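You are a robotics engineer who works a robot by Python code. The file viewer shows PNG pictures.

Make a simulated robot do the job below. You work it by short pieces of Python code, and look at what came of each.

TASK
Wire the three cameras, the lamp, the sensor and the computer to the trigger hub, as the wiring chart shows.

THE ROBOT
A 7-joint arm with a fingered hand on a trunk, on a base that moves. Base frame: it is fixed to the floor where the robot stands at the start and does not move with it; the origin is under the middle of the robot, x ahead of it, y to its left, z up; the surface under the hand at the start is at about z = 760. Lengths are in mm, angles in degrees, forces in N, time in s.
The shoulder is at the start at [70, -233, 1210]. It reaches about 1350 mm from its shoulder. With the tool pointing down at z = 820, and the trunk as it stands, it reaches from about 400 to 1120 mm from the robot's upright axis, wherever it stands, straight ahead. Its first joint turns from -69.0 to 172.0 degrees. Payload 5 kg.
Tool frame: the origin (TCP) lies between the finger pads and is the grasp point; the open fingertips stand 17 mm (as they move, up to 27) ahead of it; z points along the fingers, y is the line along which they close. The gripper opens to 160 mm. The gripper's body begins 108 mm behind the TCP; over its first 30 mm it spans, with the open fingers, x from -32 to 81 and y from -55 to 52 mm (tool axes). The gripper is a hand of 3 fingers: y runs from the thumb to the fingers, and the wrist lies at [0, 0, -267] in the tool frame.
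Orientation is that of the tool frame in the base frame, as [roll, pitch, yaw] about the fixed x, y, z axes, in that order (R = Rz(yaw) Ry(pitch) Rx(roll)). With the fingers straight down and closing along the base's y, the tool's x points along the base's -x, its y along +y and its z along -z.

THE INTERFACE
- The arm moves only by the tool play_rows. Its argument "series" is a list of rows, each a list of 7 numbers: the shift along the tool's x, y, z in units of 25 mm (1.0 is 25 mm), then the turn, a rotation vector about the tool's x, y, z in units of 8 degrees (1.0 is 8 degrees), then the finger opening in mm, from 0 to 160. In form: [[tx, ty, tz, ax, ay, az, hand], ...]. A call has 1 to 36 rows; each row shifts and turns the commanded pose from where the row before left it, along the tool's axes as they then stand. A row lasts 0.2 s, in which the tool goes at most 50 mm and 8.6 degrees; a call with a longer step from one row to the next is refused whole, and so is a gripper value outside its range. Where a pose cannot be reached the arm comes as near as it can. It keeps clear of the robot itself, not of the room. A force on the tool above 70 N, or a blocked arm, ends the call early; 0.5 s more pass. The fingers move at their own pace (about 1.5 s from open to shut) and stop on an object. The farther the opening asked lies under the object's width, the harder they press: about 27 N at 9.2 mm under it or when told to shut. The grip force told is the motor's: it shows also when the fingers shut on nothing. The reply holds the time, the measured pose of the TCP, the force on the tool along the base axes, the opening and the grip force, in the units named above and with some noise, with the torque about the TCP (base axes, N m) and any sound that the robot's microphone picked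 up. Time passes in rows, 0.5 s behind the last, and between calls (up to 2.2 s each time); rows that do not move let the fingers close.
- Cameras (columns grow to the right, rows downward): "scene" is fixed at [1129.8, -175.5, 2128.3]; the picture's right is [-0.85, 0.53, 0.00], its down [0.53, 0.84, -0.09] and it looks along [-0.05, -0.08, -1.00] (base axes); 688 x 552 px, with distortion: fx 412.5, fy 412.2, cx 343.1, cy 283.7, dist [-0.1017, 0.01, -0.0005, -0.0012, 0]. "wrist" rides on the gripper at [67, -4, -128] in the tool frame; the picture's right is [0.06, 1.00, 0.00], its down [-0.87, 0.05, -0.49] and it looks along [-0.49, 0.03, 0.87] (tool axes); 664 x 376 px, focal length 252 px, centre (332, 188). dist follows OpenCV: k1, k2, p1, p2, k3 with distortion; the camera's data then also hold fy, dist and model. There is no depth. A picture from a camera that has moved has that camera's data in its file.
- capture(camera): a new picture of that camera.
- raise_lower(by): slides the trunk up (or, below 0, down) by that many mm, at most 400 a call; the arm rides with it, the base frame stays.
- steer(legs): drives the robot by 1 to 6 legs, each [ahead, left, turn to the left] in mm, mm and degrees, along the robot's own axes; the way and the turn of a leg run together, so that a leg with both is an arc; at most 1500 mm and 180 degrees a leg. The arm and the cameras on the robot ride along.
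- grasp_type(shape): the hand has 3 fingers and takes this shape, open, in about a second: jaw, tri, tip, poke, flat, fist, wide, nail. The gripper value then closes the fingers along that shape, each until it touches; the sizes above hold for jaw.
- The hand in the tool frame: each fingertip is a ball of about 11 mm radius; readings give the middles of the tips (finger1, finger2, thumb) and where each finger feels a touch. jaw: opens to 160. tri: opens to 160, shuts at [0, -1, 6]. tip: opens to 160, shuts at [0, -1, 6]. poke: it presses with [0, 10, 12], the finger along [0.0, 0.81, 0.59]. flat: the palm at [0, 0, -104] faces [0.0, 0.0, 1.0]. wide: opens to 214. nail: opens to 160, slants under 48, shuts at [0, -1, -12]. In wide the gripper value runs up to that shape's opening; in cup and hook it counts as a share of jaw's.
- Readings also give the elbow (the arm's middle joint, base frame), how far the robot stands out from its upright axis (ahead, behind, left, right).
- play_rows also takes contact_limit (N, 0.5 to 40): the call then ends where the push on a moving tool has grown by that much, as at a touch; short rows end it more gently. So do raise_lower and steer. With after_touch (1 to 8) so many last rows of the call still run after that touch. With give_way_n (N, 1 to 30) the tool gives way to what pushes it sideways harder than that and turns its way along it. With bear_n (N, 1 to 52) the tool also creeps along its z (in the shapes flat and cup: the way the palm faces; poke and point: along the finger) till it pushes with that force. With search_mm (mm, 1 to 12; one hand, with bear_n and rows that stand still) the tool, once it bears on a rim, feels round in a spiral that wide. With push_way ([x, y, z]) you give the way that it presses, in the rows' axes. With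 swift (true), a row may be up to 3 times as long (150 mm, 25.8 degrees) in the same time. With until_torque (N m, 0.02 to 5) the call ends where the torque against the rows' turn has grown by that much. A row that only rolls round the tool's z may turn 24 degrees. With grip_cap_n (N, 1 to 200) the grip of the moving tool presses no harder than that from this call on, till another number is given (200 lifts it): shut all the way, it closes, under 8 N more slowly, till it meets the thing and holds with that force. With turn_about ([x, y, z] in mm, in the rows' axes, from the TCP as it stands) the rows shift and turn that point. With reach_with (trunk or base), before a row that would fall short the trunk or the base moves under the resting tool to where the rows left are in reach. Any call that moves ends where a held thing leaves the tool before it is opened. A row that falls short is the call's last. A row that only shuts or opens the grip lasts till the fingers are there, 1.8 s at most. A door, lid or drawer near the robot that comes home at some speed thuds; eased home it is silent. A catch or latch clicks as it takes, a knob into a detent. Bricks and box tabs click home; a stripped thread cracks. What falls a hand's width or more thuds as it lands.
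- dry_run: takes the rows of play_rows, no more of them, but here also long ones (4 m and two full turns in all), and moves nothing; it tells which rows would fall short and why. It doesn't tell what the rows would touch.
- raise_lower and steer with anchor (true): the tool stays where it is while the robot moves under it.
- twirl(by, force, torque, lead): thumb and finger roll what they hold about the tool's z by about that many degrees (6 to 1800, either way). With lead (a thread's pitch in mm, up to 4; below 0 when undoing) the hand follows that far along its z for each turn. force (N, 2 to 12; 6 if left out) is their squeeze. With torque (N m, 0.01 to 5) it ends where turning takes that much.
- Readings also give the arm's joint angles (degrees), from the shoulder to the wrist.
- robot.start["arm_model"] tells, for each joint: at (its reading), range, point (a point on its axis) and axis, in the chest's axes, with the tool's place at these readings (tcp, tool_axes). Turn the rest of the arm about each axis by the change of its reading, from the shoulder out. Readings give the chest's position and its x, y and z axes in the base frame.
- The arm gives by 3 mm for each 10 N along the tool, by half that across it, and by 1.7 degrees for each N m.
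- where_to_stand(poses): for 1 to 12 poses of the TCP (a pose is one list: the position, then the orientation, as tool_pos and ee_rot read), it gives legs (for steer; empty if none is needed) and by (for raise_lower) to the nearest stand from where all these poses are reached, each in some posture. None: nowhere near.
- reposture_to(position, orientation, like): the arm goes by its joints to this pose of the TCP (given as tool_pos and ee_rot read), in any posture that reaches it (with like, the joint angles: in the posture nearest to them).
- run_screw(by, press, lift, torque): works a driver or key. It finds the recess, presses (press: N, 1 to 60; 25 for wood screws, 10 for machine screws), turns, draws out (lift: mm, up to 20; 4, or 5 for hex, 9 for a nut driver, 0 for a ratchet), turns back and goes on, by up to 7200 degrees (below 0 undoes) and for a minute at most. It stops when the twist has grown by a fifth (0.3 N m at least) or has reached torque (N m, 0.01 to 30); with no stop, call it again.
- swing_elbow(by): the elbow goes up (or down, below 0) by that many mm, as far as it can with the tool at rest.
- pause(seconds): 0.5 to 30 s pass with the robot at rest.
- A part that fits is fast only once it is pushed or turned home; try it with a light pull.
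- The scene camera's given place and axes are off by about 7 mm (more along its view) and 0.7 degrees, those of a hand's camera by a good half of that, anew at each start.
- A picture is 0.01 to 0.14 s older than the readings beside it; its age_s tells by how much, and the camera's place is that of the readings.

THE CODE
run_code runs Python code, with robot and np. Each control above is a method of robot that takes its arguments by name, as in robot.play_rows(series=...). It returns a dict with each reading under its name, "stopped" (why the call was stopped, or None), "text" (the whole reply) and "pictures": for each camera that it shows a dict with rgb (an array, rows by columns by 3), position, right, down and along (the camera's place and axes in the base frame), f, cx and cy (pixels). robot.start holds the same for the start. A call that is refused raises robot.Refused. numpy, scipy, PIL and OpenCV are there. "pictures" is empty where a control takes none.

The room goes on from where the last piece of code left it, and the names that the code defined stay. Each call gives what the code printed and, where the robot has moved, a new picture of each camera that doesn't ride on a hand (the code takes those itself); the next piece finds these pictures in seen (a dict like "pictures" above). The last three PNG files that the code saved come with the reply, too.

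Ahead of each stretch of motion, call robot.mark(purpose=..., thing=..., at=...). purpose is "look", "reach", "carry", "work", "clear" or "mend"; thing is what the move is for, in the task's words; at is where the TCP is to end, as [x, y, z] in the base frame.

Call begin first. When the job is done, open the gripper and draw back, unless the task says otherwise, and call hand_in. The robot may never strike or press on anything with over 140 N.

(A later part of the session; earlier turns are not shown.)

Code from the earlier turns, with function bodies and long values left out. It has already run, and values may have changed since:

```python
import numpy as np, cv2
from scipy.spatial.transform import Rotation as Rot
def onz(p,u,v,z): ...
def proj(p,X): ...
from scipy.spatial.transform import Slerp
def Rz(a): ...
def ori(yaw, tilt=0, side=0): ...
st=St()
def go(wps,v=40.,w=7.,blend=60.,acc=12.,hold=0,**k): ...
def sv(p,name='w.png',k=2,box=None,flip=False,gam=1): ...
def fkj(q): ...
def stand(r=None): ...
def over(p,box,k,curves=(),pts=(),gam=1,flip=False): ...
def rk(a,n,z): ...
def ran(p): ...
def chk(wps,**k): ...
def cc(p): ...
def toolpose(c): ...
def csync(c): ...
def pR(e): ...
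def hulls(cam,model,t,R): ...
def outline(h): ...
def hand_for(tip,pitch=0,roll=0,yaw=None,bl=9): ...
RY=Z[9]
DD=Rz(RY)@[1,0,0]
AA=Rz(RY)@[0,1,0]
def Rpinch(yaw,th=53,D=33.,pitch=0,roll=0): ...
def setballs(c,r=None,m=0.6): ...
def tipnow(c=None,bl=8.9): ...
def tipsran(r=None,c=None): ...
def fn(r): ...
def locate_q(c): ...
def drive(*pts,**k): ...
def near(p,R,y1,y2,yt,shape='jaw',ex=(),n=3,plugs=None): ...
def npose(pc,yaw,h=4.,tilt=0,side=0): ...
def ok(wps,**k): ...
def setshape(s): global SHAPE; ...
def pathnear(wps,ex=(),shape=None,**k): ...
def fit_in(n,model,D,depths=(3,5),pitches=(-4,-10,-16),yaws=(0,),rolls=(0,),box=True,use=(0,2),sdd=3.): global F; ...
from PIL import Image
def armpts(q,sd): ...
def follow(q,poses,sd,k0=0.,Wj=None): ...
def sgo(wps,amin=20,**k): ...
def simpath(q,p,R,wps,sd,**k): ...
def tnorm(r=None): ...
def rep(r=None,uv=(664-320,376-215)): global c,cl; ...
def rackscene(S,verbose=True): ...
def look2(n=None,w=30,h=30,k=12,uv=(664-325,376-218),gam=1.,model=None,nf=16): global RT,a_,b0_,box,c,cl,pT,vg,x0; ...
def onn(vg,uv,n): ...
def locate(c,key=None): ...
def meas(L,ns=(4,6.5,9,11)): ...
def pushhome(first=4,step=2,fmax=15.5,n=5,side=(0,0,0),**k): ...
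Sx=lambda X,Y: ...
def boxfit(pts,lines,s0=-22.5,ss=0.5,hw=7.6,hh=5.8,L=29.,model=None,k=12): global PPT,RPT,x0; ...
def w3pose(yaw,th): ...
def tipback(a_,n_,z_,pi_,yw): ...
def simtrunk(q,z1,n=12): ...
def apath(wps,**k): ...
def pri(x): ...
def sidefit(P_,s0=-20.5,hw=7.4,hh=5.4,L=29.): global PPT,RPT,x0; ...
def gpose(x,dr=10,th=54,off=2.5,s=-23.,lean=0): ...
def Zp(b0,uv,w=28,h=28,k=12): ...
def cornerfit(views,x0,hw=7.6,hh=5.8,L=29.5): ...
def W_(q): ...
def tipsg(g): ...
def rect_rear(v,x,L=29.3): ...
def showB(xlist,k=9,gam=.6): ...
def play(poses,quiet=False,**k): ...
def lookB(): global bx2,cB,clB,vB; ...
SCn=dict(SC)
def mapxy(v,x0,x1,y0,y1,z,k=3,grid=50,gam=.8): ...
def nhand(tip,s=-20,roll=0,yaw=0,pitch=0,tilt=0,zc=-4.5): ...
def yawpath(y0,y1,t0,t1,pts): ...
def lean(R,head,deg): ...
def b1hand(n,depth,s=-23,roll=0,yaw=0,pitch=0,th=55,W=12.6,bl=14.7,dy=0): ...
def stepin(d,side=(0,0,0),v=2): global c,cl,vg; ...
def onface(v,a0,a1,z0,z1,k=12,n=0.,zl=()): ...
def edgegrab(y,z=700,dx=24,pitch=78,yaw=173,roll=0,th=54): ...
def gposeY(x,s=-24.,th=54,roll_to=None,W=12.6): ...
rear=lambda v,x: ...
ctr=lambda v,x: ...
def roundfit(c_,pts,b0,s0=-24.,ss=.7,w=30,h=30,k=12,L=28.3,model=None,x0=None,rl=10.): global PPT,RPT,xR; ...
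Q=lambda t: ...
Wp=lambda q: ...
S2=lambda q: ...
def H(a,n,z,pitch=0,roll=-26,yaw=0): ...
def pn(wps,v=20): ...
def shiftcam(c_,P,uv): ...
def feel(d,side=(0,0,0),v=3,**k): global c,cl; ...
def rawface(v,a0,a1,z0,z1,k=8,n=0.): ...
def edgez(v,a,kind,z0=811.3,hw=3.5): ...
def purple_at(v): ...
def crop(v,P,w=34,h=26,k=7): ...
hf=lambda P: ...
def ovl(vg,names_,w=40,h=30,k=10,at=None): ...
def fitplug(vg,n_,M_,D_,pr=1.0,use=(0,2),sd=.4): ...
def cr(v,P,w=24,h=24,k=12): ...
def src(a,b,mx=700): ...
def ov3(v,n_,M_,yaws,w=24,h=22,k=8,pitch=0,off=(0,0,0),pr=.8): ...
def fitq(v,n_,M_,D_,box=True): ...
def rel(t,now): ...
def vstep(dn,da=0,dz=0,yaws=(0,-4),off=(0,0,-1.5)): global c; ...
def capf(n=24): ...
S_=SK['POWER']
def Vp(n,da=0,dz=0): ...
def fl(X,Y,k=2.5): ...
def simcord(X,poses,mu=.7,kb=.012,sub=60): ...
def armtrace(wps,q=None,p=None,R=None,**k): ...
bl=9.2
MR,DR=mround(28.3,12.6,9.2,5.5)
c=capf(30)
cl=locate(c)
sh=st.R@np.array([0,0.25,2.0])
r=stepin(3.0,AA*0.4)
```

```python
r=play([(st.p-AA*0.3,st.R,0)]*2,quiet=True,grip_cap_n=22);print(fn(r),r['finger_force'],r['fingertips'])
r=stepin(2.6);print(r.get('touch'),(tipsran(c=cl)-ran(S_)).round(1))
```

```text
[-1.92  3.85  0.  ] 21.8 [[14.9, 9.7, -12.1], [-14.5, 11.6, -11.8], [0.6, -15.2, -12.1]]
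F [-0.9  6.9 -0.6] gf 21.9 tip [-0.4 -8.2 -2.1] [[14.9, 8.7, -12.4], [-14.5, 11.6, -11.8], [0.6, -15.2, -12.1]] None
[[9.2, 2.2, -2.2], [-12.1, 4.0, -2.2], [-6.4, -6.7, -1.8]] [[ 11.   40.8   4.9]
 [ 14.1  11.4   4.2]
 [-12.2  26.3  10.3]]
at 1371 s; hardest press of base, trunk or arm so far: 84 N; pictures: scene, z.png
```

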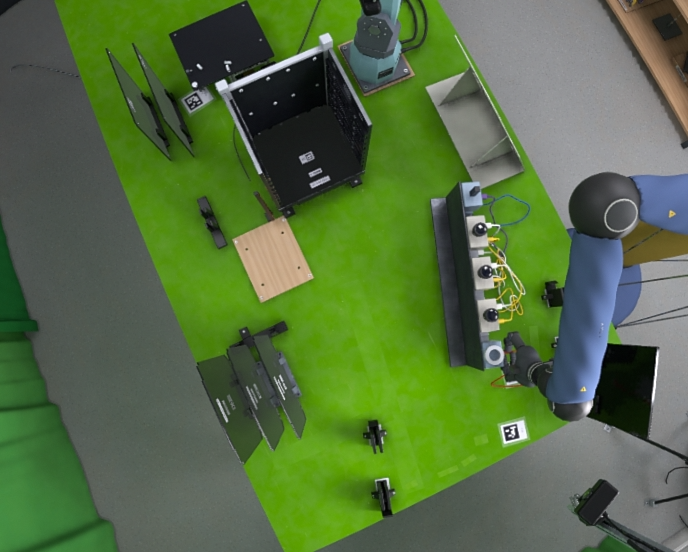

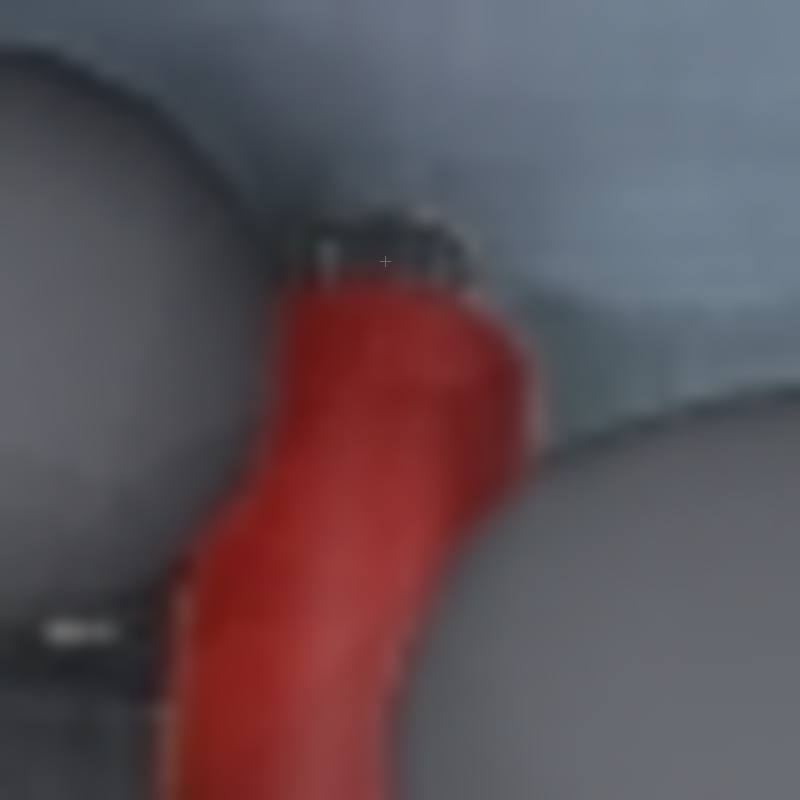

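```python
r=stepin(2.4,-AA*0.3+[0,0,-0.2]);print(r.get('touch'),(tipsran(c=cl)-ran(S_)).round(1))
```

```text
F [-1.4  9.8  1. ] gf 22.0 tip [-0.3 -9.4 -2.5] [[14.6, 8.8, -11.0], [-14.5, 11.6, -11.8], [0.6, -15.2, -12.1]] None
[[8.8, 2.1, -2.1], [-11.2, 5.0, -1.9], [-6.4, -6.6, -2.4]] [[ 10.8  39.3   3.2]
 [ 14.2  10.3   3.9]
 [-12.1  25.1   9.9]]
at 1372 s; hardest press of base, trunk or arm so far: 84 N; pictures: scene, z.png
```

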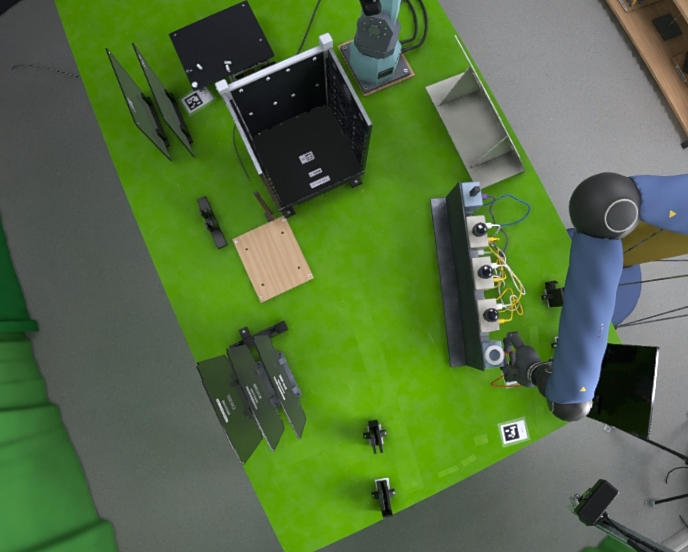

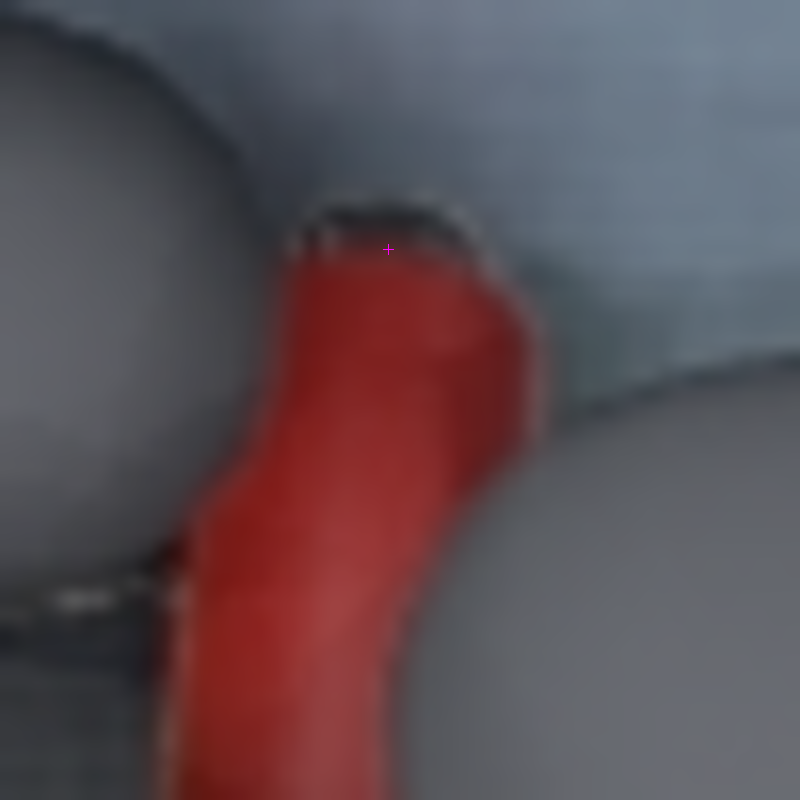

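```python
cl=locate(c)
pB,RB=b1hand('POWER',5.2,roll=-18,th=55,s=-23.5,bl=bl)
pPre=pB-RB[:,2]*48+[0,0,6]
print(near(pB,RB,14,9,-13,shape='jaw',n=3),near(pPre,RB,91,91,-92,shape='jaw',n=3))
offP=ran(toolpose(cl)[0])-ran(st.p);print(offP)
p0=st.p-DD*4.6
wps=[(p0-DD*10+[0,0,20],None,22),(p0-DD*32+[0,0,36],Slerp([0,1],Rot.from_matrix([st.R,RB]))(.3).as_matrix(),30),(pPre,RB,40)]
print(pathnear(wps,v=16,w=7,blend=12),apath(wps,v=16,w=7,blend=12),ok(wps,v=16,w=7,blend=12))
```

```text
sockets ['H_LAMP'] shift [ 1.11  0.23  0.3  -0.01  0.03  0.  ] res 0.024
[(3.6, 'tops', 'f20.0'), (15.5, 'lens240', 'f20.0'), (52.2, 'A_TRIG', 'th1.5')] [(40.2, 'A_TRIG', 'thnail'), (41.3, 'panel', 'wrist'), (58.9, 'tops', 'f20.0')]
[ 0.34  3.62 -0.69]
11 clear (39, 'lens240') | would fall short: row 10, 11 (row 10: joint 3, 5 at its end (1 is at the shoulder); short by 3.0 mm and 6.0 degrees; another posture of the arm reaches the last pose; with reach_with the robot looks for a place from which the rows
[('tops', (2.9, 'f20.5')), ('lens240', (18.3, 'f20.0')), ('panel', (41.3, 'wrist')), ('lens124', (46.8, 'th2.0'))] ((3, 'panel'), -41, array([  66.,   56., -117.,  117., -125.,  -54.,  197.]), array([ 687.,   96., 1378.])) False
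at 1372 s; hardest press of base, trunk or arm so far: 84 N; pictures: scene
```

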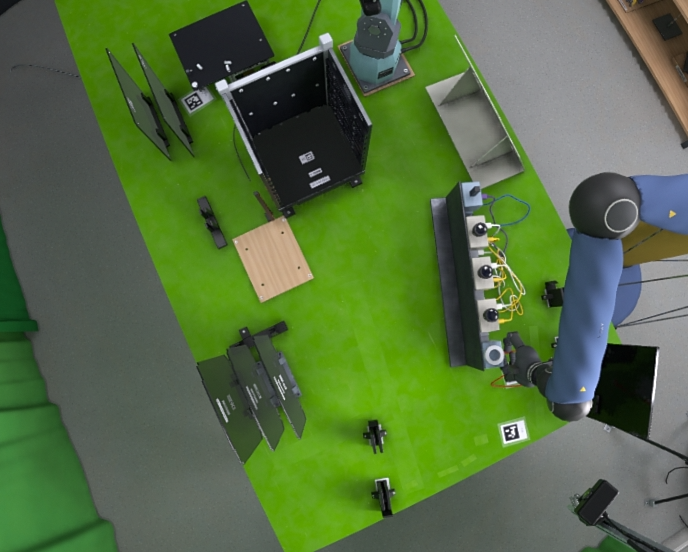

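```python
def simseq(sd,roll=-18,th=55,dy=0,verbose=False):
    s0=stand();q=np.array(st.last['joint angles'],float)
    pR1,RR1=p0-DD*22+[0,0,26],st.R
    q=follow(q,[(st.p,st.R),(pR1,RR1)],s0)[-1]
    for t in np.linspace(0,1,13)[1:]:
        s=tuple(np.array(s0)*(1-t)+np.array(sd)*t)
        pa,Ra=armpts(q,s)[1],None
        for it in range(6):
            p1,R1,pts,J=fkj(q);cR=Rz(s[2]);pc=cR.T@(pR1-[s[0],s[1],s[3]]);e=np.r_[pc-p1,Rot.from_matrix(cR.T@RR1@R1.T).as_rotvec()*300];q=q+np.linalg.pinv(J)@e
    pB,RB=b1hand('POWER',5.2,roll=roll,th=th,s=-23.5,bl=bl,dy=dy);pL,RL=b1hand('H_LAMP',9.2,roll=roll-4,th=th,s=-23.5,bl=bl,dy=dy)
    a=simpath(q,pR1,RR1,[(pB-RB[:,2]*45,RB,0),(pB,RB,0)],sd);b=simpath(a[3],pB,RB,[(pB-DD*30,RB,0),(pL-DD*35,RL,0),(pL,RL,0)],sd)
    p2,R2=npose(np.array([650,335,0.]),195);c_=simpath(b[3],pL,RL,[(pL-DD*40+[0,0,90],RL,0),(p2+[20,-40,170],lean(ori(-100),10,15),0),(p2+[0,0,60],R2,0),(p2,R2,0)],sd)
    return q.round(),a,b,c_
for sd in [(-60,320,45,1330),(-160,320,38,1530),(-240,315,30,1530),(-240,315,30,1400),(-360,310,22,1530),(-300,250,30,1530)]:
    o=simseq(sd);print(sd,o[0]);[print('    ',x) for x in o[1:]]
```

```text
(-60, 320, 45, 1330) [ 81.  86. -87. 111. -97.  -2.  96.]
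     (-51, 5, (12, 'panel'), array([  73.,   70., -103.,  128., -132.,  -50.,  184.]), 0)
     (-51, 5, (-12, 'panel'), array([  64.,   70., -109.,  123., -129.,  -58.,  188.]), 11)
     (-80, 7, (1, 'panel'), array([ 68.,  75., -91., 118., -72., -15., 250.]), 16)
(-160, 320, 38, 1530) [ 72.  66. -96.  84. -79.  -7.  81.]
     (-17, 5, (53, 'panel'), array([  66.,   57., -108.,   96.,  -93.,  -65.,  147.]), 0)
     (-15, 5, (40, 'panel'), array([  59.,   57., -113.,   91.,  -78.,  -68.,  138.]), 6)
     (-56, 7, (35, 'holder2'), array([ 51.,  57., -85.,  87., -60., -18., 226.]), 13)
(-240, 315, 30, 1530) [ 75.  49. -97.  62. -81.  -5.  70.]
     (0, 5, (54, 'panel'), array([  71.,   48., -108.,   84.,  -75.,  -63.,  122.]), 0)
     (2, 5, (47, 'holder2'), array([  66.,   48., -115.,   80.,  -64.,  -63.,  117.]), 10)
     (-44, 7, (43, 'holder2'), array([ 54.,  43., -77.,  67., -68., -18., 213.]), 10)
(-240, 315, 30, 1400) [ 83.  53. -93.  69. -92.  -5.  72.]
     (-15, 5, (54, 'panel'), array([  80.,   52., -107.,   93.,  -92.,  -59.,  131.]), 0)
     (-13, 5, (45, 'holder2'), array([  74.,   55., -111.,   92.,  -82.,  -64.,  125.]), 2)
     (-53, 7, (51, 'holder2'), array([ 66.,  49., -84.,  80., -75., -13., 223.]), 7)
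(-360, 310, 22, 1530) [ 172.  247.  -32.  255. -136.  334.  236.]
     (-255, 7, (671, 'panel'), array([249., 308., 102., 241., -32., 311., 425.]), 992)
     (-264, 7, (747, 'panel'), array([253., 306., 123., 240., -26., 318., 433.]), 991)
     (-370, 7, (723, 'panel'), array([204., 294.,  75., 246., -38., 357., 542.]), 992)
(-300, 250, 30, 1530) [ 76.  37. -99.  42. -81.  -1.  62.]
     (3, 5, (54, 'panel'), array([  73.,   41., -109.,   73.,  -70.,  -58.,  115.]), 0)
     (8, 5, (48, 'holder2'), array([  68.,   41., -115.,   70.,  -62.,  -58.,  112.]), 6)
     (-36, 7, (50, 'holder2'), array([ 57.,  32., -73.,  50., -70., -19., 205.]), 13)
at 1372 s; hardest press of base, trunk or arm so far: 84 N; pictures: none, as the robot has not moved
```

```python
for th in (55,60,64):
  for ro in (-10,-20,-28):
    pL,RL=b1hand('H_LAMP',9.2,roll=ro,th=th,s=-24,bl=bl);pB,RB=b1hand('POWER',5.2,roll=ro,th=th,s=-24,bl=bl)
    print(th,ro,near(pL,RL,13,4,-11,shape='jaw',n=4),'|',near(pB,RB,22,22,-22,shape='jaw',n=3))
for sd in [(-260,280,30,1530),(-280,230,30,1530),(-250,200,32,1530)]:
    o=simseq(sd,roll=-14,th=60);print(sd,o[0]);[print('    ',x) for x in o[1:3]]
```

```text
55 -10 [(1.3, 'hub', 'f20.0'), (4.3, 'H_T1', 'th1.0'), (22.5, 'tops', 'f21.25'), (24.8, 'plate', 'f1nail')] | [(0.8, 'tops', 'f2nail'), (12.0, 'lens240', 'f20.0'), (43.6, 'A_TRIG', 'th1.25')]
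55 -20 [(1.3, 'hub', 'f20.0'), (7.8, 'H_T1', 'th0.5'), (23.1, 'plate', 'f1nail'), (25.7, 'tops', 'f21.25')] | [(0.8, 'tops', 'f2nail'), (12.7, 'lens240', 'f20.0'), (47.9, 'A_TRIG', 'th1.25')]
55 -28 [(1.3, 'hub', 'f20.0'), (10.3, 'H_T1', 'th0.5'), (21.6, 'plate', 'f10.0'), (29.1, 'tops', 'f21.25')] | [(0.8, 'tops', 'f2nail'), (13.6, 'lens240', 'f20.0'), (51.7, 'A_TRIG', 'th0.75')]
60 -10 [(2.6, 'hub', 'f2nail'), (3.4, 'H_T1', 'th1.0'), (25.2, 'tops', 'f21.0'), (25.3, 'plate', 'f1nail')] | [(2.6, 'tops', 'f2nail'), (14.0, 'lens240', 'f20.0'), (42.8, 'A_TRIG', 'th1.25')]
60 -20 [(2.6, 'hub', 'f2nail'), (7.3, 'H_T1', 'th1.0'), (21.6, 'holder2', 'wrist'), (23.4, 'plate', 'f10.0')] | [(2.6, 'tops', 'f2nail'), (14.5, 'lens240', 'f20.0'), (46.5, 'A_TRIG', 'th1.25')]
60 -28 [(2.6, 'hub', 'f2nail'), (9.7, 'H_T1', 'th0.5'), (15.7, 'holder2', 'wrist'), (21.5, 'plate', 'f10.0')] | [(2.6, 'tops', 'f2nail'), (15.2, 'lens240', 'f20.0'), (50.4, 'A_TRIG', 'th1.25')]
64 -10 [(2.6, 'H_T1', 'th1.0'), (3.6, 'hub', 'f2nail'), (18.3, 'holder1', 'wrist'), (19.9, 'holder2', 'wrist')] | [(4.3, 'tops', 'f2nail'), (15.5, 'lens240', 'f2nail'), (42.1, 'A_TRIG', 'th1.5')]
64 -20 [(3.6, 'hub', 'f2nail'), (6.3, 'H_T1', 'th1.0'), (8.6, 'holder2', 'wrist'), (23.4, 'plate', 'f10.0')] | [(4.3, 'tops', 'f2nail'), (15.9, 'lens240', 'f2nail'), (45.3, 'A_TRIG', 'th1.25')]
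64 -28 [(1.5, 'holder2', 'wrist'), (3.6, 'hub', 'f2nail'), (9.2, 'H_T1', 'th0.5'), (21.5, 'plate', 'f10.0')] | [(4.3, 'tops', 'f2nail'), (16.6, 'lens240', 'f2nail'), (48.9, 'A_TRIG', 'th1.25')]
(-260, 280, 30, 1530) [ 76.  44. -98.  56. -82.  -4.  68.]
     (2, 5, (44, 'panel'), array([  70.,   46., -109.,   82.,  -71.,  -68.,  123.]), 0)
     (6, 5, (28, 'holder2'), array([  66.,   46., -118.,   79.,  -58.,  -67.,  118.]), 7)
(-280, 230, 30, 1530) [ 76.  38. -98.  48. -82.  -3.  66.]
     (2, 5, (44, 'panel'), array([  72.,   40., -110.,   76.,  -72.,  -65.,  123.]), 0)
     (6, 5, (35, 'holder2'), array([  67.,   41., -117.,   73.,  -62.,  -65.,  119.]), 8)
(-250, 200, 32, 1530) [ 76.  42. -97.  56. -82.  -4.  73.]
     (-6, 5, (42, 'panel'), array([  71.,   39., -111.,   78.,  -82.,  -65.,  135.]), 0)
     (-3, 5, (26, 'holder2'), array([  66.,   40., -117.,   76.,  -71.,  -66.,  130.]), 7)
at 1372 s; hardest press of base, trunk or arm so far: 84 N; pictures: none, as the robot has not moved
```

```python
robot.mark(purpose='reach',thing='red plug in LAMP POWER: side grip',at=b1hand('POWER',5.2,roll=-13,th=57,s=-24,bl=bl)[0].round().tolist())
p0=st.p-DD*4.4-AA*0.6
r=play([(st.p-DD*2.2,st.R,0),(p0,st.R,0),(p0,st.R,0)],quiet=True);print('unloaded',fn(r))
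r=play([(p0,st.R,19),(p0,st.R,19)],quiet=True,grip_cap_n=14);print(fn(r),r.get('touch'))
R1=lean(st.R,RY,10)
r=go([(p0-DD*8+[0,0,14],st.R,22),(p0-DD*40+[0,0,38],R1,30)],v=14,w=4,blend=10,acc=5,hold=2);keep=(st.p.copy(),st.R.copy())
c=capf(24);cl=locate(c);setballs(cl);x=fit_in('POWER',MR,DR,depths=(4.5,6),pitches=(0,-4,-8),box=False,rolls=(0,));sv(c,'w.png',2,flip=True);CP2=cl
```

```text
unloaded [ 2.15 -0.27 -0.3 ]
[ 0.78 -0.77 -0.3 ] None
t 1376.1 pos [724.8, 179.6, 939.3] rot [-167.0, 11.1, 154.6] F [-0.2, -0.3, 0.4] M [0.01, 0.01, 0.0] w 28.8 gf 0.0 stop None
sockets ['H_LAMP'] shift [ 1.29 -0.55  0.11  0.02  0.04  0.01] res 0.033
sc 57 front [239.95   5.32 906.57] ypr [ 1.23  2.49 -0.  ] sd [0.51 0.35 0.47 0.3  1.08 0.01] relief [239.18  41.58 908.15]
at 1376 s; hardest press of base, trunk or arm so far: 84 N; pictures: scene, f.png, w.png
```

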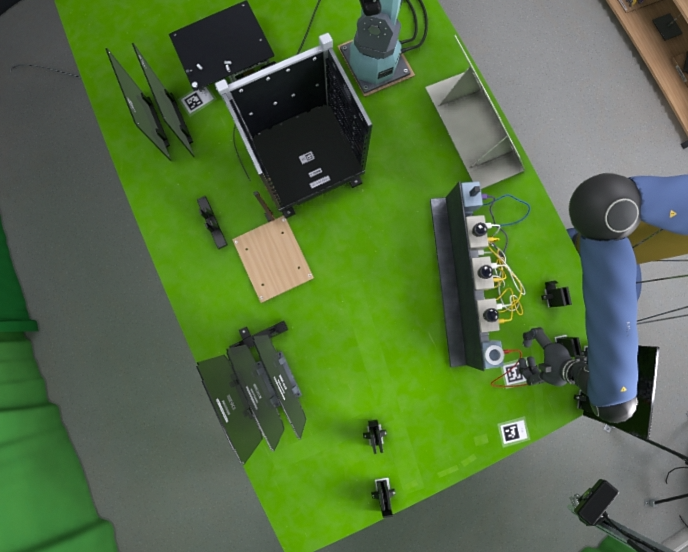

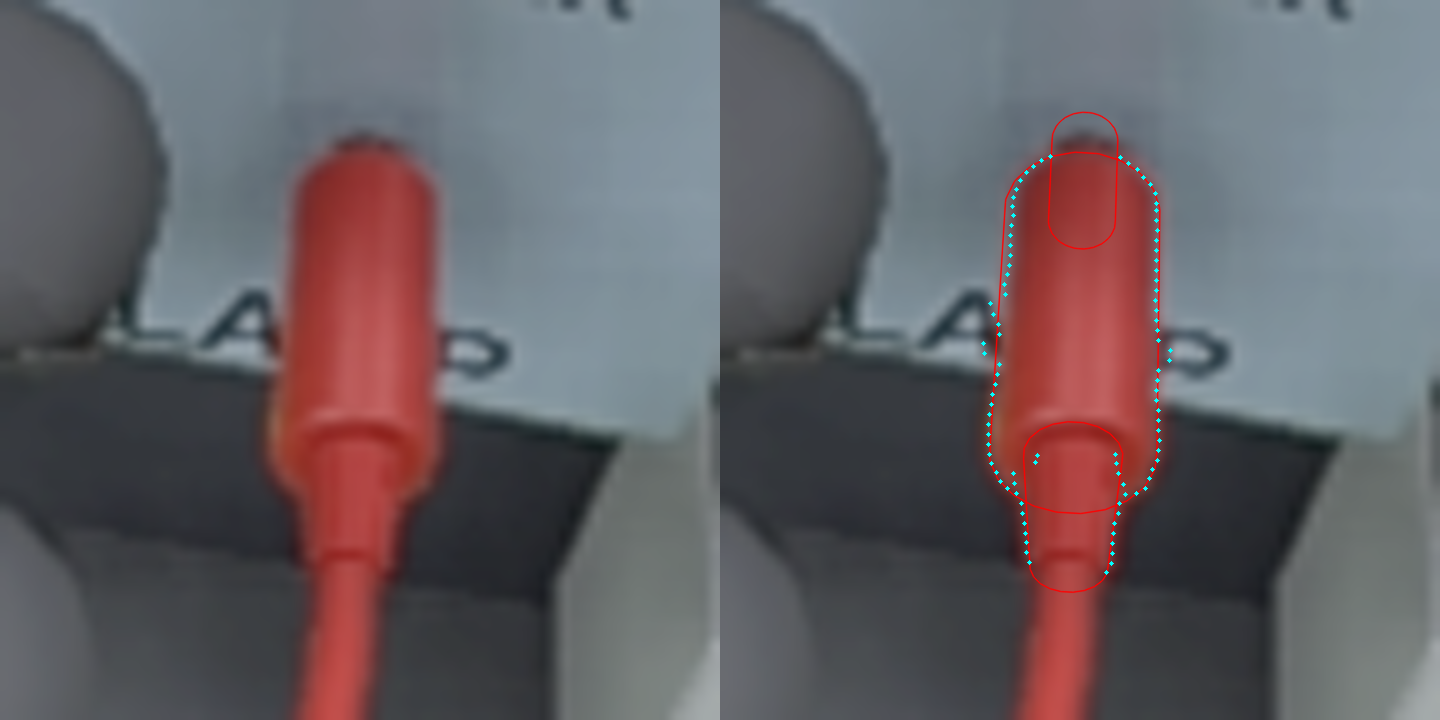

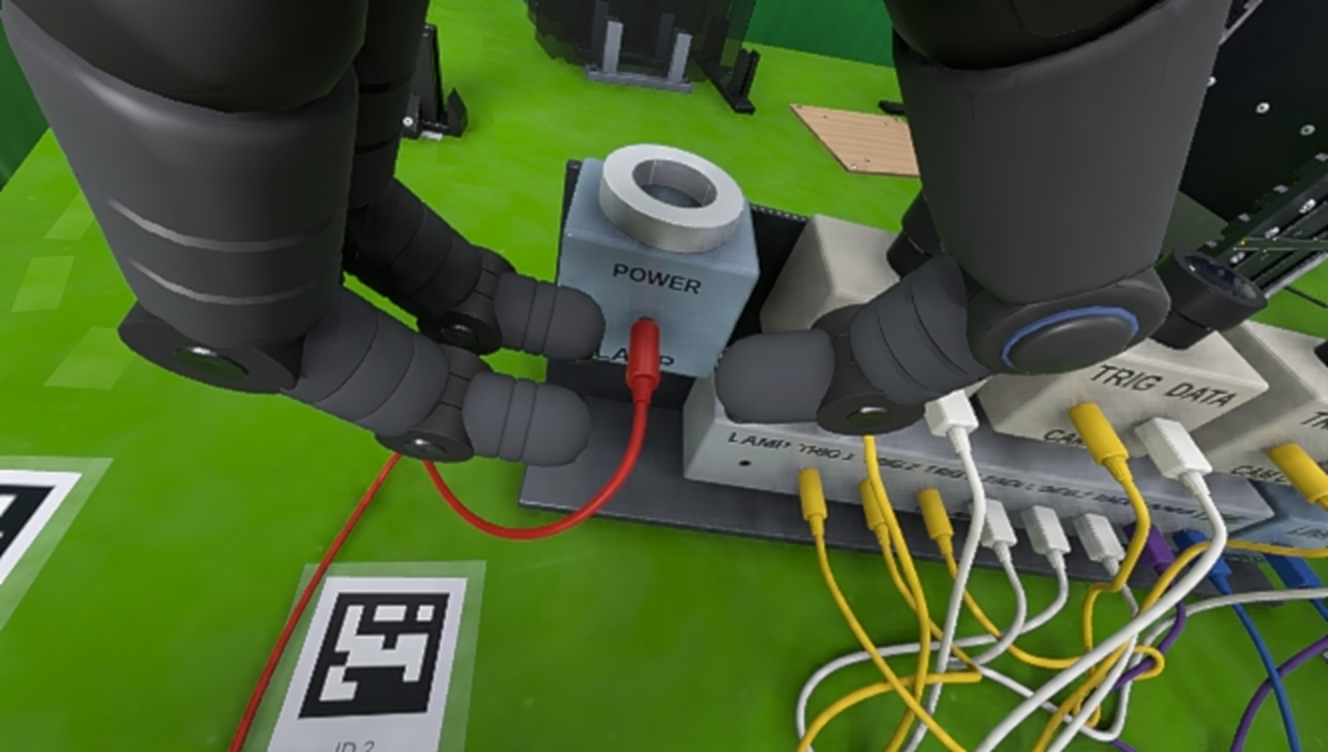

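```python
print(st.last['joint angles']);xP=x.copy()
RS2=(-270,290,28)
print(near(st.p,st.R,91,91,-92,shape='jaw',n=3))
r=drive(RS2,anchor=True);print(r['joint angles'],r['elbow'])
if not r['stopped']:
    print(near(st.p,st.R,91,91,-92,shape='jaw',n=3))
    Rpl=pR([RY+1,1,-13]);
    def gripB(x,roll=-13,th=57,s=-24,W=12.6):
        Rpl=pR([x[3],x[4],roll]);m=x[:3]+Rpl@[s,0,0];R=Rpl@Rpinch(0,th,W+18.5);return m-R@np.array([7.5,0,5.6]),R
    xP[3:]=[RY+0.5,0.5,0];pB,RB=gripB(xP);pPre=pB-RB[:,2]*26+[0,0,6]
    wps=[(pPre,RB,30)];print(pathnear(wps,shape='jaw'),apath(wps));chk(wps)
```

```text
[68.2, 79.4, -96.6, 112.4, -81.2, -22.1, 106.8]
[(40.4, 'A_TRIG', 'thnail'), (54.0, 'A_DATA', 'thnail'), (56.5, 'tops', 'th0.0')]
t 1381.1 pos [727.9, 182.0, 939.3] rot [-167.1, 11.1, 154.4] F [1.5, -0.1, 0.4] M [0.01, 0.01, 0.01] w 28.8 gf 0.0 stop None
[-273.4, 286.2, 28.1]
[76.5, 45.9, -95.8, 68.4, -82.3, -17.0, 79.5] [432.9, -26.6, 1426.1]
[(38.5, 'A_TRIG', 'thnail'), (54.4, 'A_DATA', 'thnail'), (54.5, 'tops', 'th0.0')]
[('tops', (24.2, 'f2nail')), ('lens240', (34.2, 'f2nail')), ('panel', (55.9, 'wrist')), ('A_TRIG', (57.0, 'th0.25'))] ((52, 'panel'), 2, array([  71.,   47., -104.,   86.,  -78.,  -67.,  125.]), array([ 415.,  -39., 1389.]))
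10 clear (56, 'panel') | every row is in reach
at 1381 s; hardest press of base, trunk or arm so far: 84 N; pictures: scene
```

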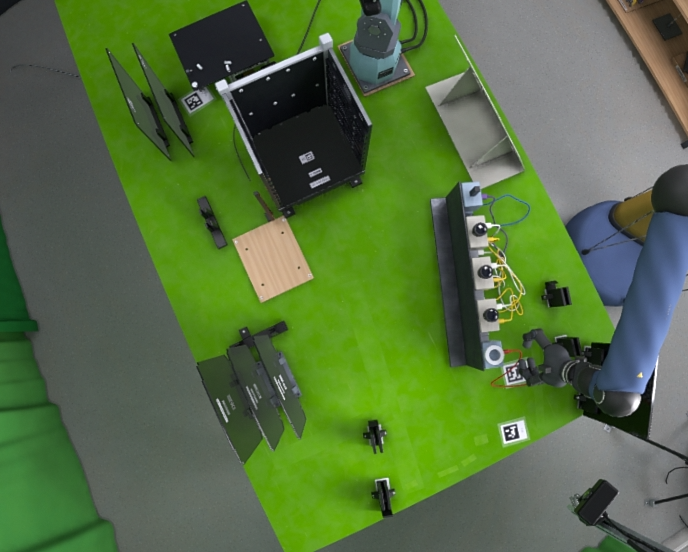

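```python
print([onz(SCn,*u,1080).round().tolist() for u in ((657,346),(650,437))],[onz(SCn,*u,765).round().tolist() for u in ((588,366),(583,414))])
r=setshape('jaw');print(r.get('touch'),fn(r))
wps=[(st.p*.5+pPre*.5+[0,0,8],Slerp([0,1],Rot.from_matrix([st.R,RB]))(.5).as_matrix(),45),(pPre,RB,28)]
r=sgo(wps,amin=40,v=20,w=6,acc=8,hold=2);print(r['joint angles'],r['elbow'],r.get('touch'))
c=capf(24);cl=locate(c);setballs(cl);x=fit_in('POWER',MR,DR,depths=(3.5,4.5),pitches=(0,-3),box=False,rolls=(0,),sdd=1.);sv(c,'w.png',2,flip=True);print(ran(toolpose(cl)[0])-ran(st.p))
```

```text
[[450.0, 336.0, 1080.0], [602.0, 527.0, 1080.0]] [[505.0, 400.0, 765.0], [610.0, 525.0, 765.0]]
None [ 0.36 -0.05  0.  ]
11 clear (56, 'panel') | every row is in reach
arm ((52, 'panel'), 1, array([  71.,   46., -104.,   87.,  -78.,  -66.,  125.]), array([ 416.,  -38., 1389.]))
t 1385.9 pos [734.5, 174.7, 936.3] rot [157.9, 53.7, 122.9] F [-0.2, 0.6, -0.7] M [-0.02, 0.02, 0.01] w 26.9 gf 0.1 stop None
[76.2, 44.7, -113.3, 87.0, -76.4, -63.3, 129.2] [432.0, -14.6, 1412.8] None
sockets ['H_LAMP'] shift [ 0.62  0.28  0.39 -0.01  0.02  0.01] res 0.012
sc 44 front [239.87   3.65 905.74] ypr [0.8 1.1 0. ] sd [0.72 0.45 0.19 0.29 0.43 0.01] relief [239.37  39.94 906.44]
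[-0.52  0.52  0.82]
at 1386 s; hardest press of base, trunk or arm so far: 84 N; pictures: scene, f.png, w.png
```

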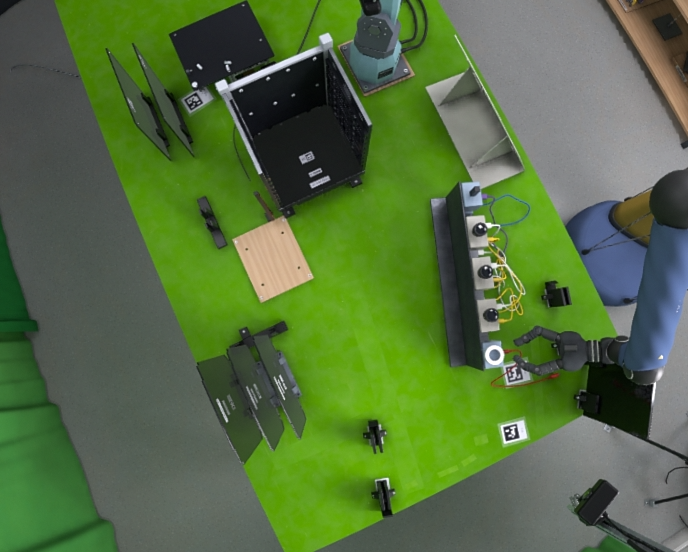

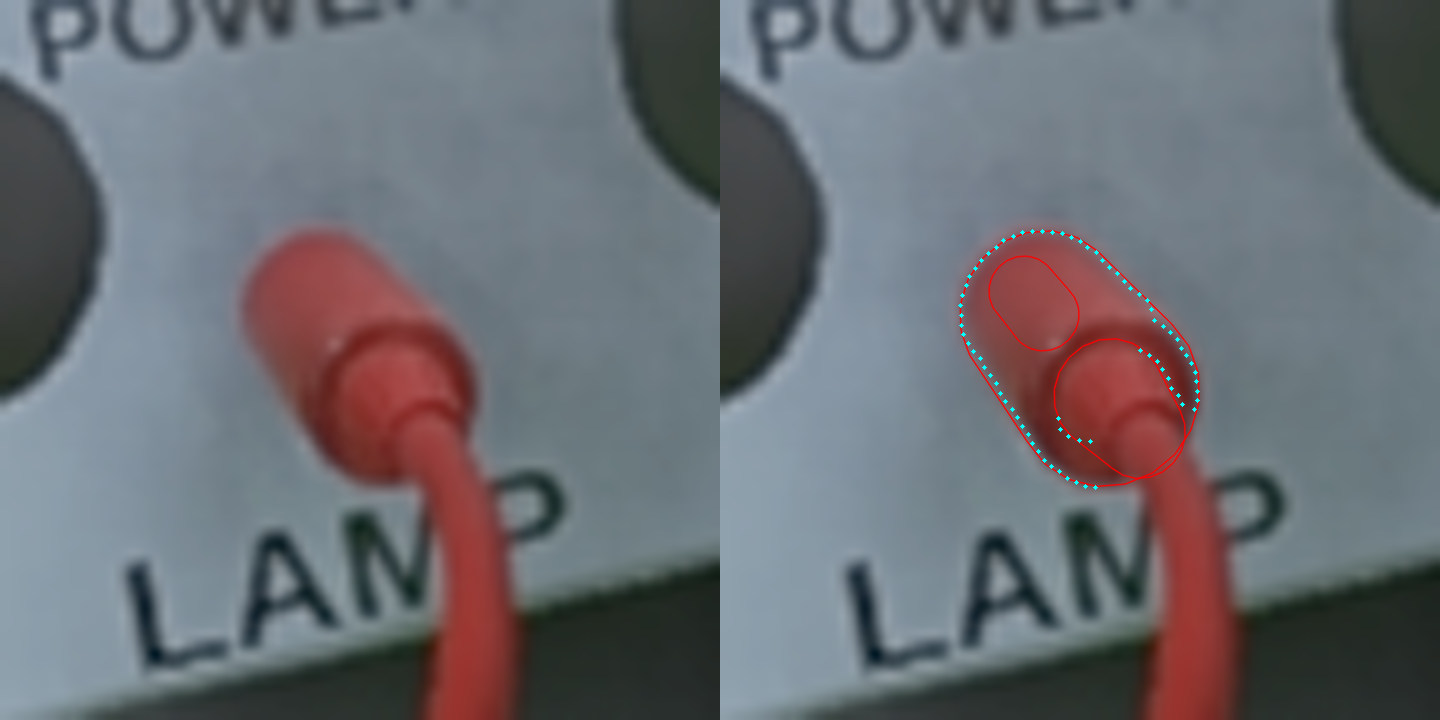

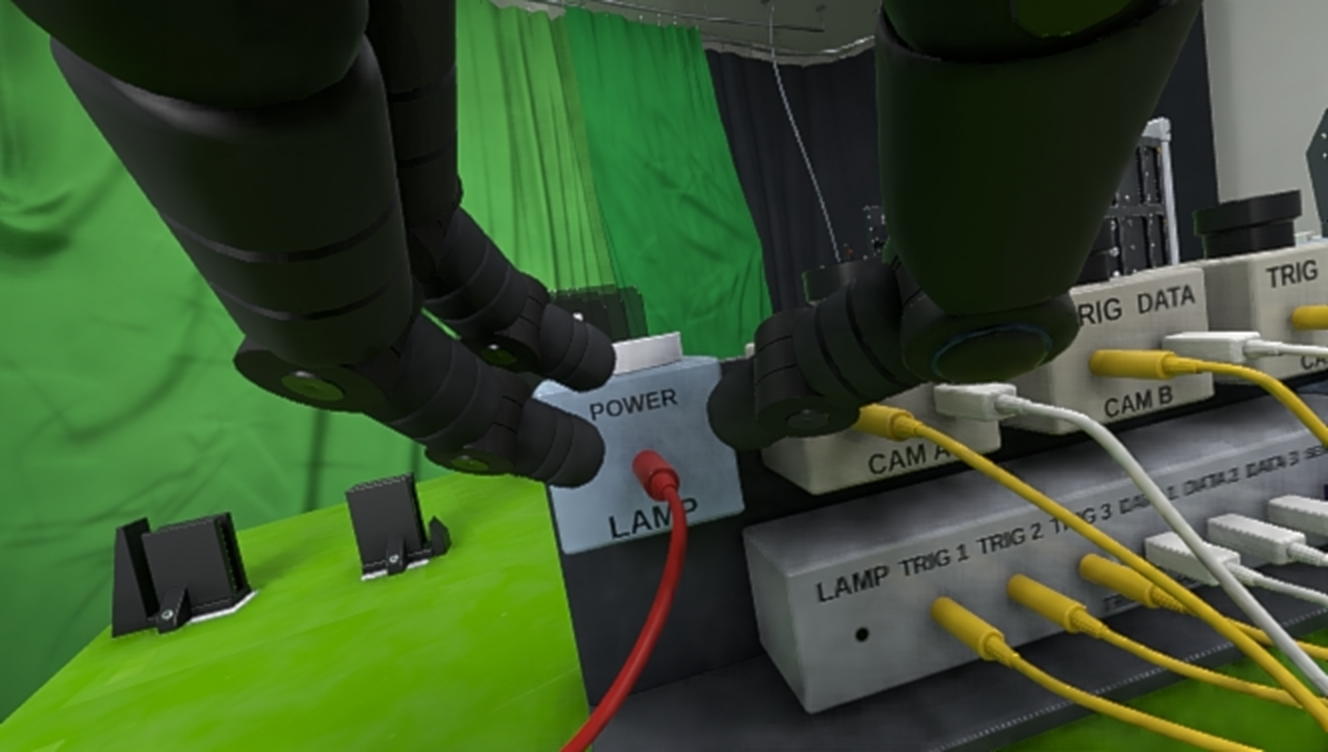

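```python
csync(cl)
xP=np.r_[rk(239.9,4.8,905.8),RY+0.7,0.6,0];pB,RB=gripB(xP);pB=pB-RB@[0,1.7,0]
print(near(pB,RB,22,22,-22,shape='jaw',n=2))
r=go([(pB-RB[:,2]*9+[0,0,1],RB,24),(pB,RB,22)],v=10,w=4,blend=6,acc=4,hold=2,quiet=True);print(fn(r),r.get('touch'),r['fingertips'])
c=capf(24);cl=locate(c);pT,RT=toolpose(cl);print('mid minus target',ran(pT+RT@[7.5,1.7,5.6])-ran(xP[:3]+pR(xP[3:])@[-24,0,0]))
setballs(cl);x=fit_in('POWER',MR,DR,depths=(3.9,4.9),pitches=(0,-3),box=False,rolls=(0,),sdd=.7)
print([(pR(x[3:]).T@(pT+RT@np.array(t)-x[:3])).round(1) for t in r['fingertips']])
```

```text
[(2.5, 'tops', 'f2nail'), (14.2, 'lens240', 'f20.0')]
[-0.3  -0.44 -0.42] None [[15.6, 22.4, 6.5], [-14.7, 21.3, 5.9], [0.3, -22.9, 5.2]]
sockets ['H_LAMP'] shift [ 0.42 -0.47 -0.05  0.01  0.01  0.01] res 0.009
mid minus target [-0.72 -0.34  0.12]
sc 33 front [239.22   3.87 905.68] ypr [-0.3   0.64 -0.  ] sd [0.54 0.33 0.13 0.3  0.35 0.01] relief [239.42  40.17 906.08]
[array([-23.5,  21.6,  -2.3]), array([-9. , 11.6, 22.3]), array([-26.5, -26. ,   0.9])]
at 1388 s; hardest press of base, trunk or arm so far: 84 N; pictures: scene, f.png
```

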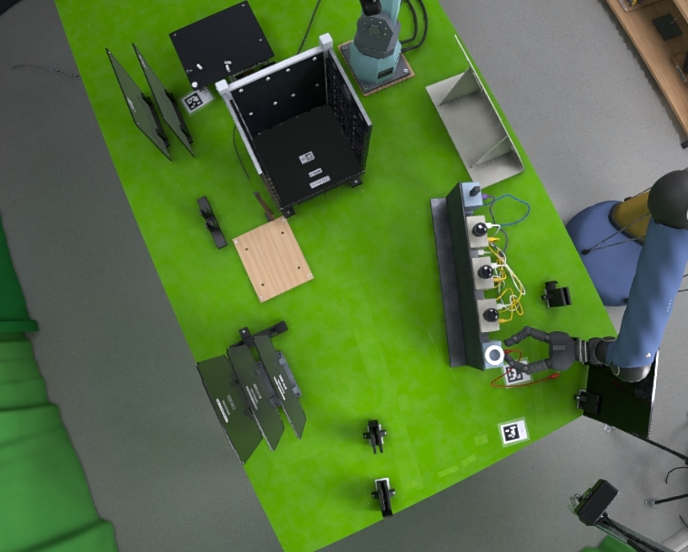

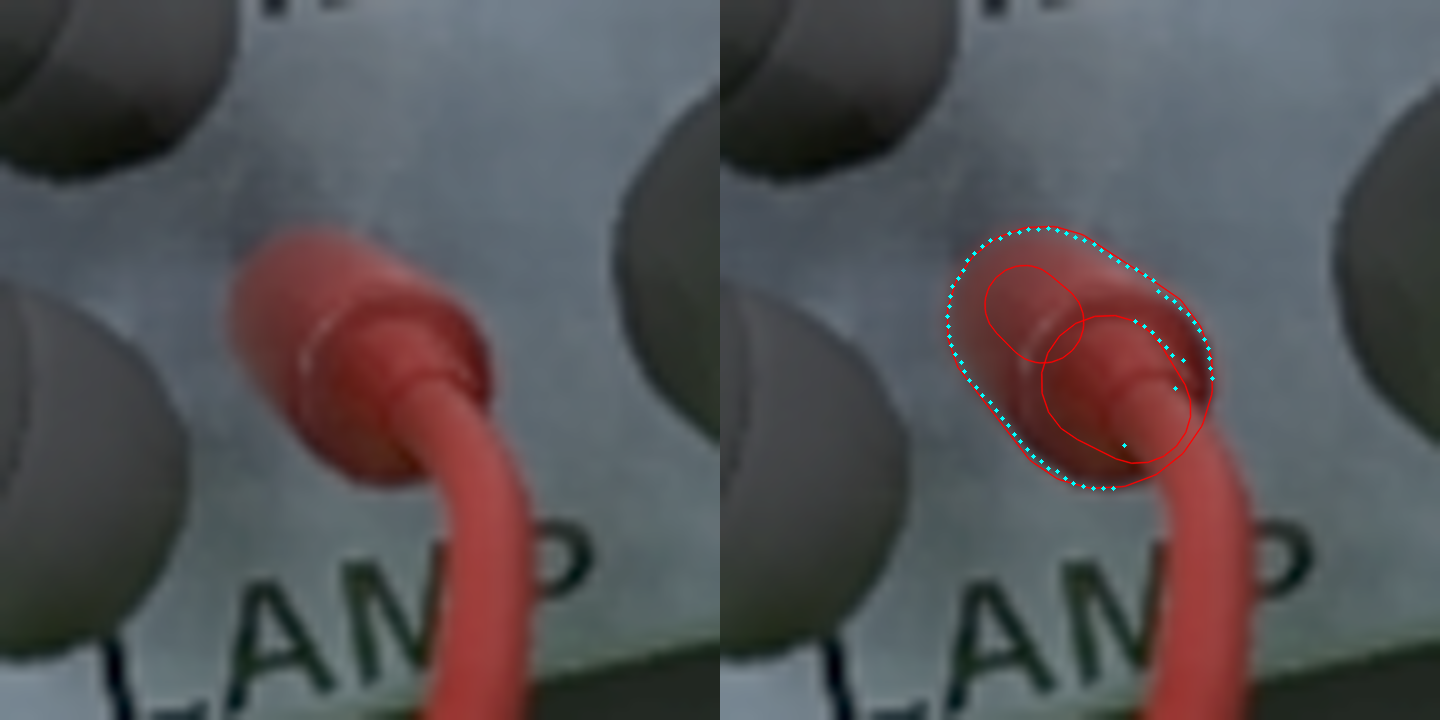

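```python
r=play([(st.p,st.R,15),(st.p,st.R,0),(st.p,st.R,0),(st.p,st.R,0)],quiet=True,grip_cap_n=16);print(fn(r),r['finger_force'],r['fingertips'],r.get('touch'))
c=capf(30);cl=locate(c);pT,RT=toolpose(cl);vg=cc(cl);sv(c,'w.png',2,flip=True)
print([(pR(x[3:]).T@(pT+RT@np.array(t)-x[:3])).round(1) for t in r['fingertips']])
u=proj(vg,x[:3]-DD*15)[0];b=(int(u[0])-30,int(u[1])-30,int(u[0])+30,int(u[1])+30)
Image.fromarray(np.hstack([over(vg,b,12,gam=.6)[::-1,::-1],over(vg,b,12,[outline(q) for q in hulls(vg,MR,x[:3],pR(x[3:]))],gam=.6)[::-1,::-1]])).save('f.png')
```

```text
[-0.04  0.04 -0.05] 7.4 [[14.9, 14.5, 5.9], [-14.1, 6.3, 3.9], [0.0, -10.2, 3.6]] [[10.7, 7.1, 5.7], None, [5.1, -3.4, 5.0]]
sockets ['H_LAMP'] shift [ 0.35 -0.39 -0.04  0.01  0.01  0.01] res 0.0075
[array([-25.4,  13.6,  -3.2]), array([-14.2,  -2.7,  19.6]), array([-25.1, -14.2,   4.8])]
at 1390 s; hardest press of base, trunk or arm so far: 84 N; pictures: scene, w.png, f.png
```

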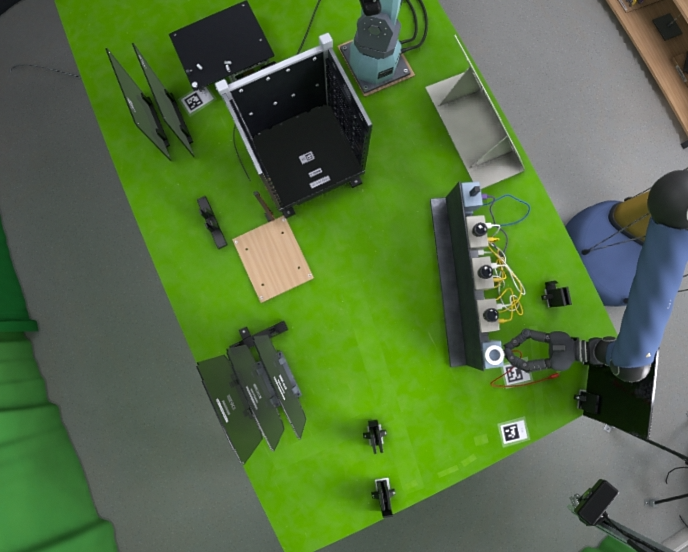

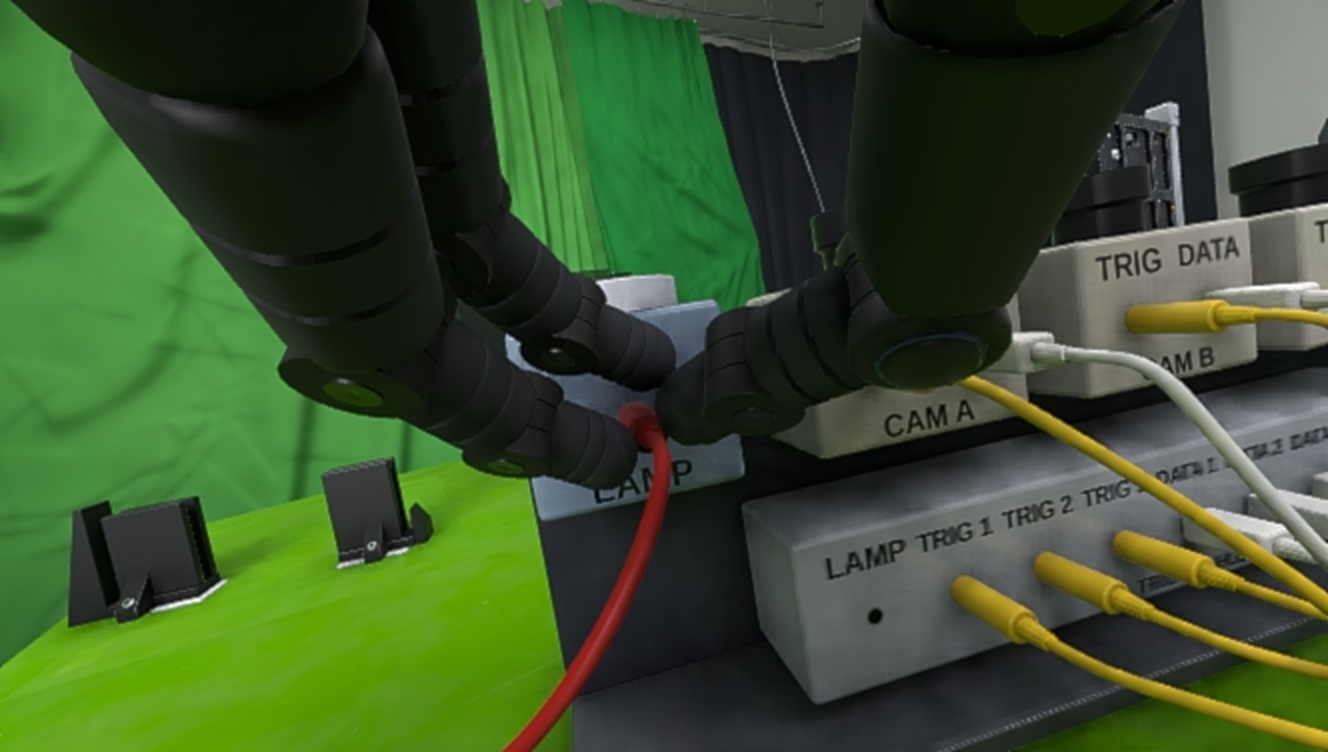

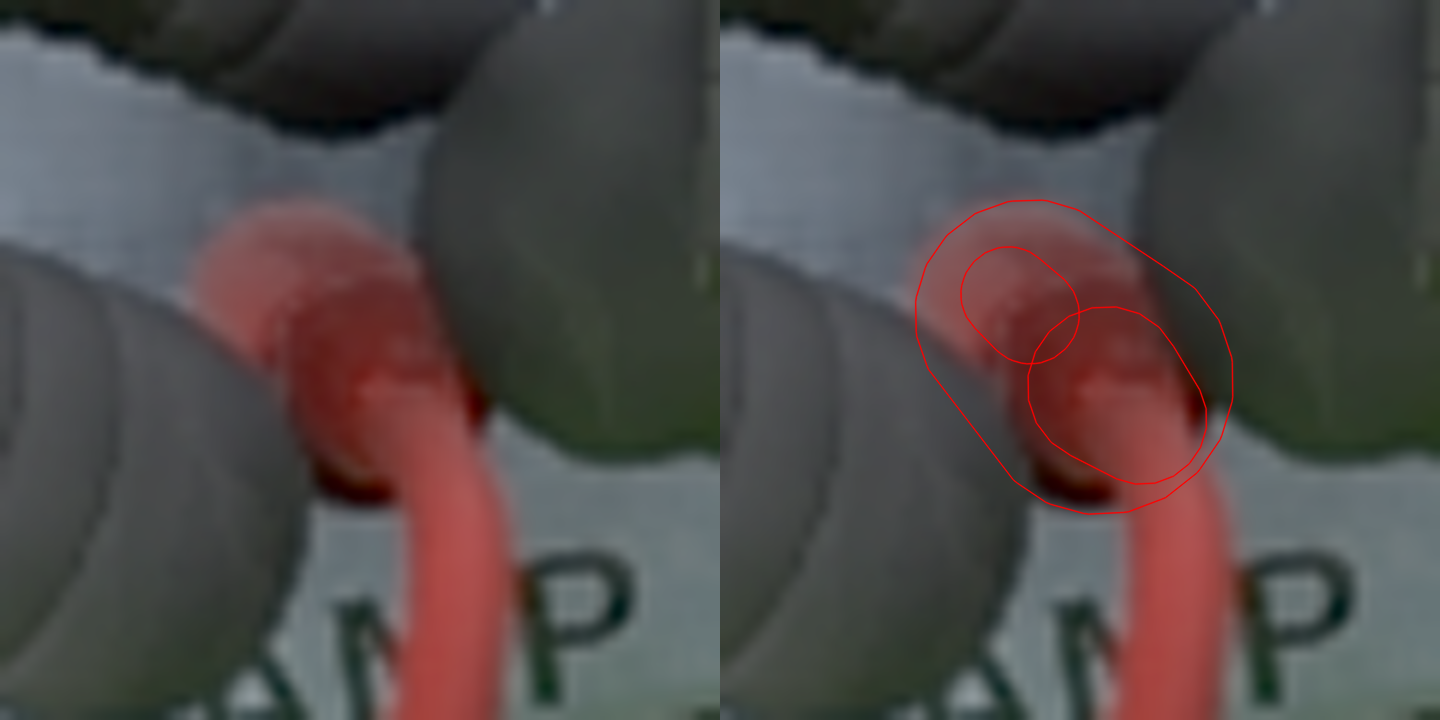

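```python
r=play([(st.p,st.R,0)]*3,quiet=True,grip_cap_n=22);print(fn(r),r['finger_force'],r['fingertips'],r.get('touch'))
robot.mark(purpose='carry',thing='red plug to HUB LAMP',at=b1hand('H_LAMP',9.2,roll=-13,th=57,s=-24.5,bl=bl)[0].round().tolist())
c=capf(16);cl=locate_q(c);pT,RT=toolpose(cl)
xP=np.r_[rk(239.4,4.6,905.7),RY-0.8,0.6,-13];RPT,PPT=RT.T@pR(xP[3:]),RT.T@(xP[:3]-pT);print(PPT)
if r['finger_force']>12:
    f=fn(r);r=go([(st.p-DD*4+AA*f[0]*.5+[0,0,f[2]*.5],None,None)],v=2,acc=2,hold=1,quiet=True);print(fn(r),r['finger_force'],r['fingertips'],r['stopped'])
    c=capf(16);cl=locate_q(c);vg=cc(cl);pT,RT=toolpose(cl);print((ran(tipnow(cl,bl))-ran(S_)).round(1))
    u=proj(vg,pT+RT@PPT-DD*15)[0];b=(int(u[0])-30,int(u[1])-30,int(u[0])+30,int(u[1])+30)
    Image.fromarray(np.hstack([over(vg,b,12,gam=.6)[::-1,::-1],over(vg,b,12,[outline(q) for q in hulls(vg,MR,pT+RT@PPT,RT@RPT)],[proj(vg,S_)[0]],gam=.6)[::-1,::-1]])).save('f.png')
```

```text
[0.05 0.55 0.2 ] 9.8 [[15.2, 14.1, 6.7], [-14.9, 4.3, 4.4], [0.0, -10.2, 3.6]] [[11.3, 7.3, 5.9], None, [3.3, -4.0, 4.9]]
[-4.22  7.53 25.85]
at 1391 s; hardest press of base, trunk or arm so far: 84 N; pictures: scene
```

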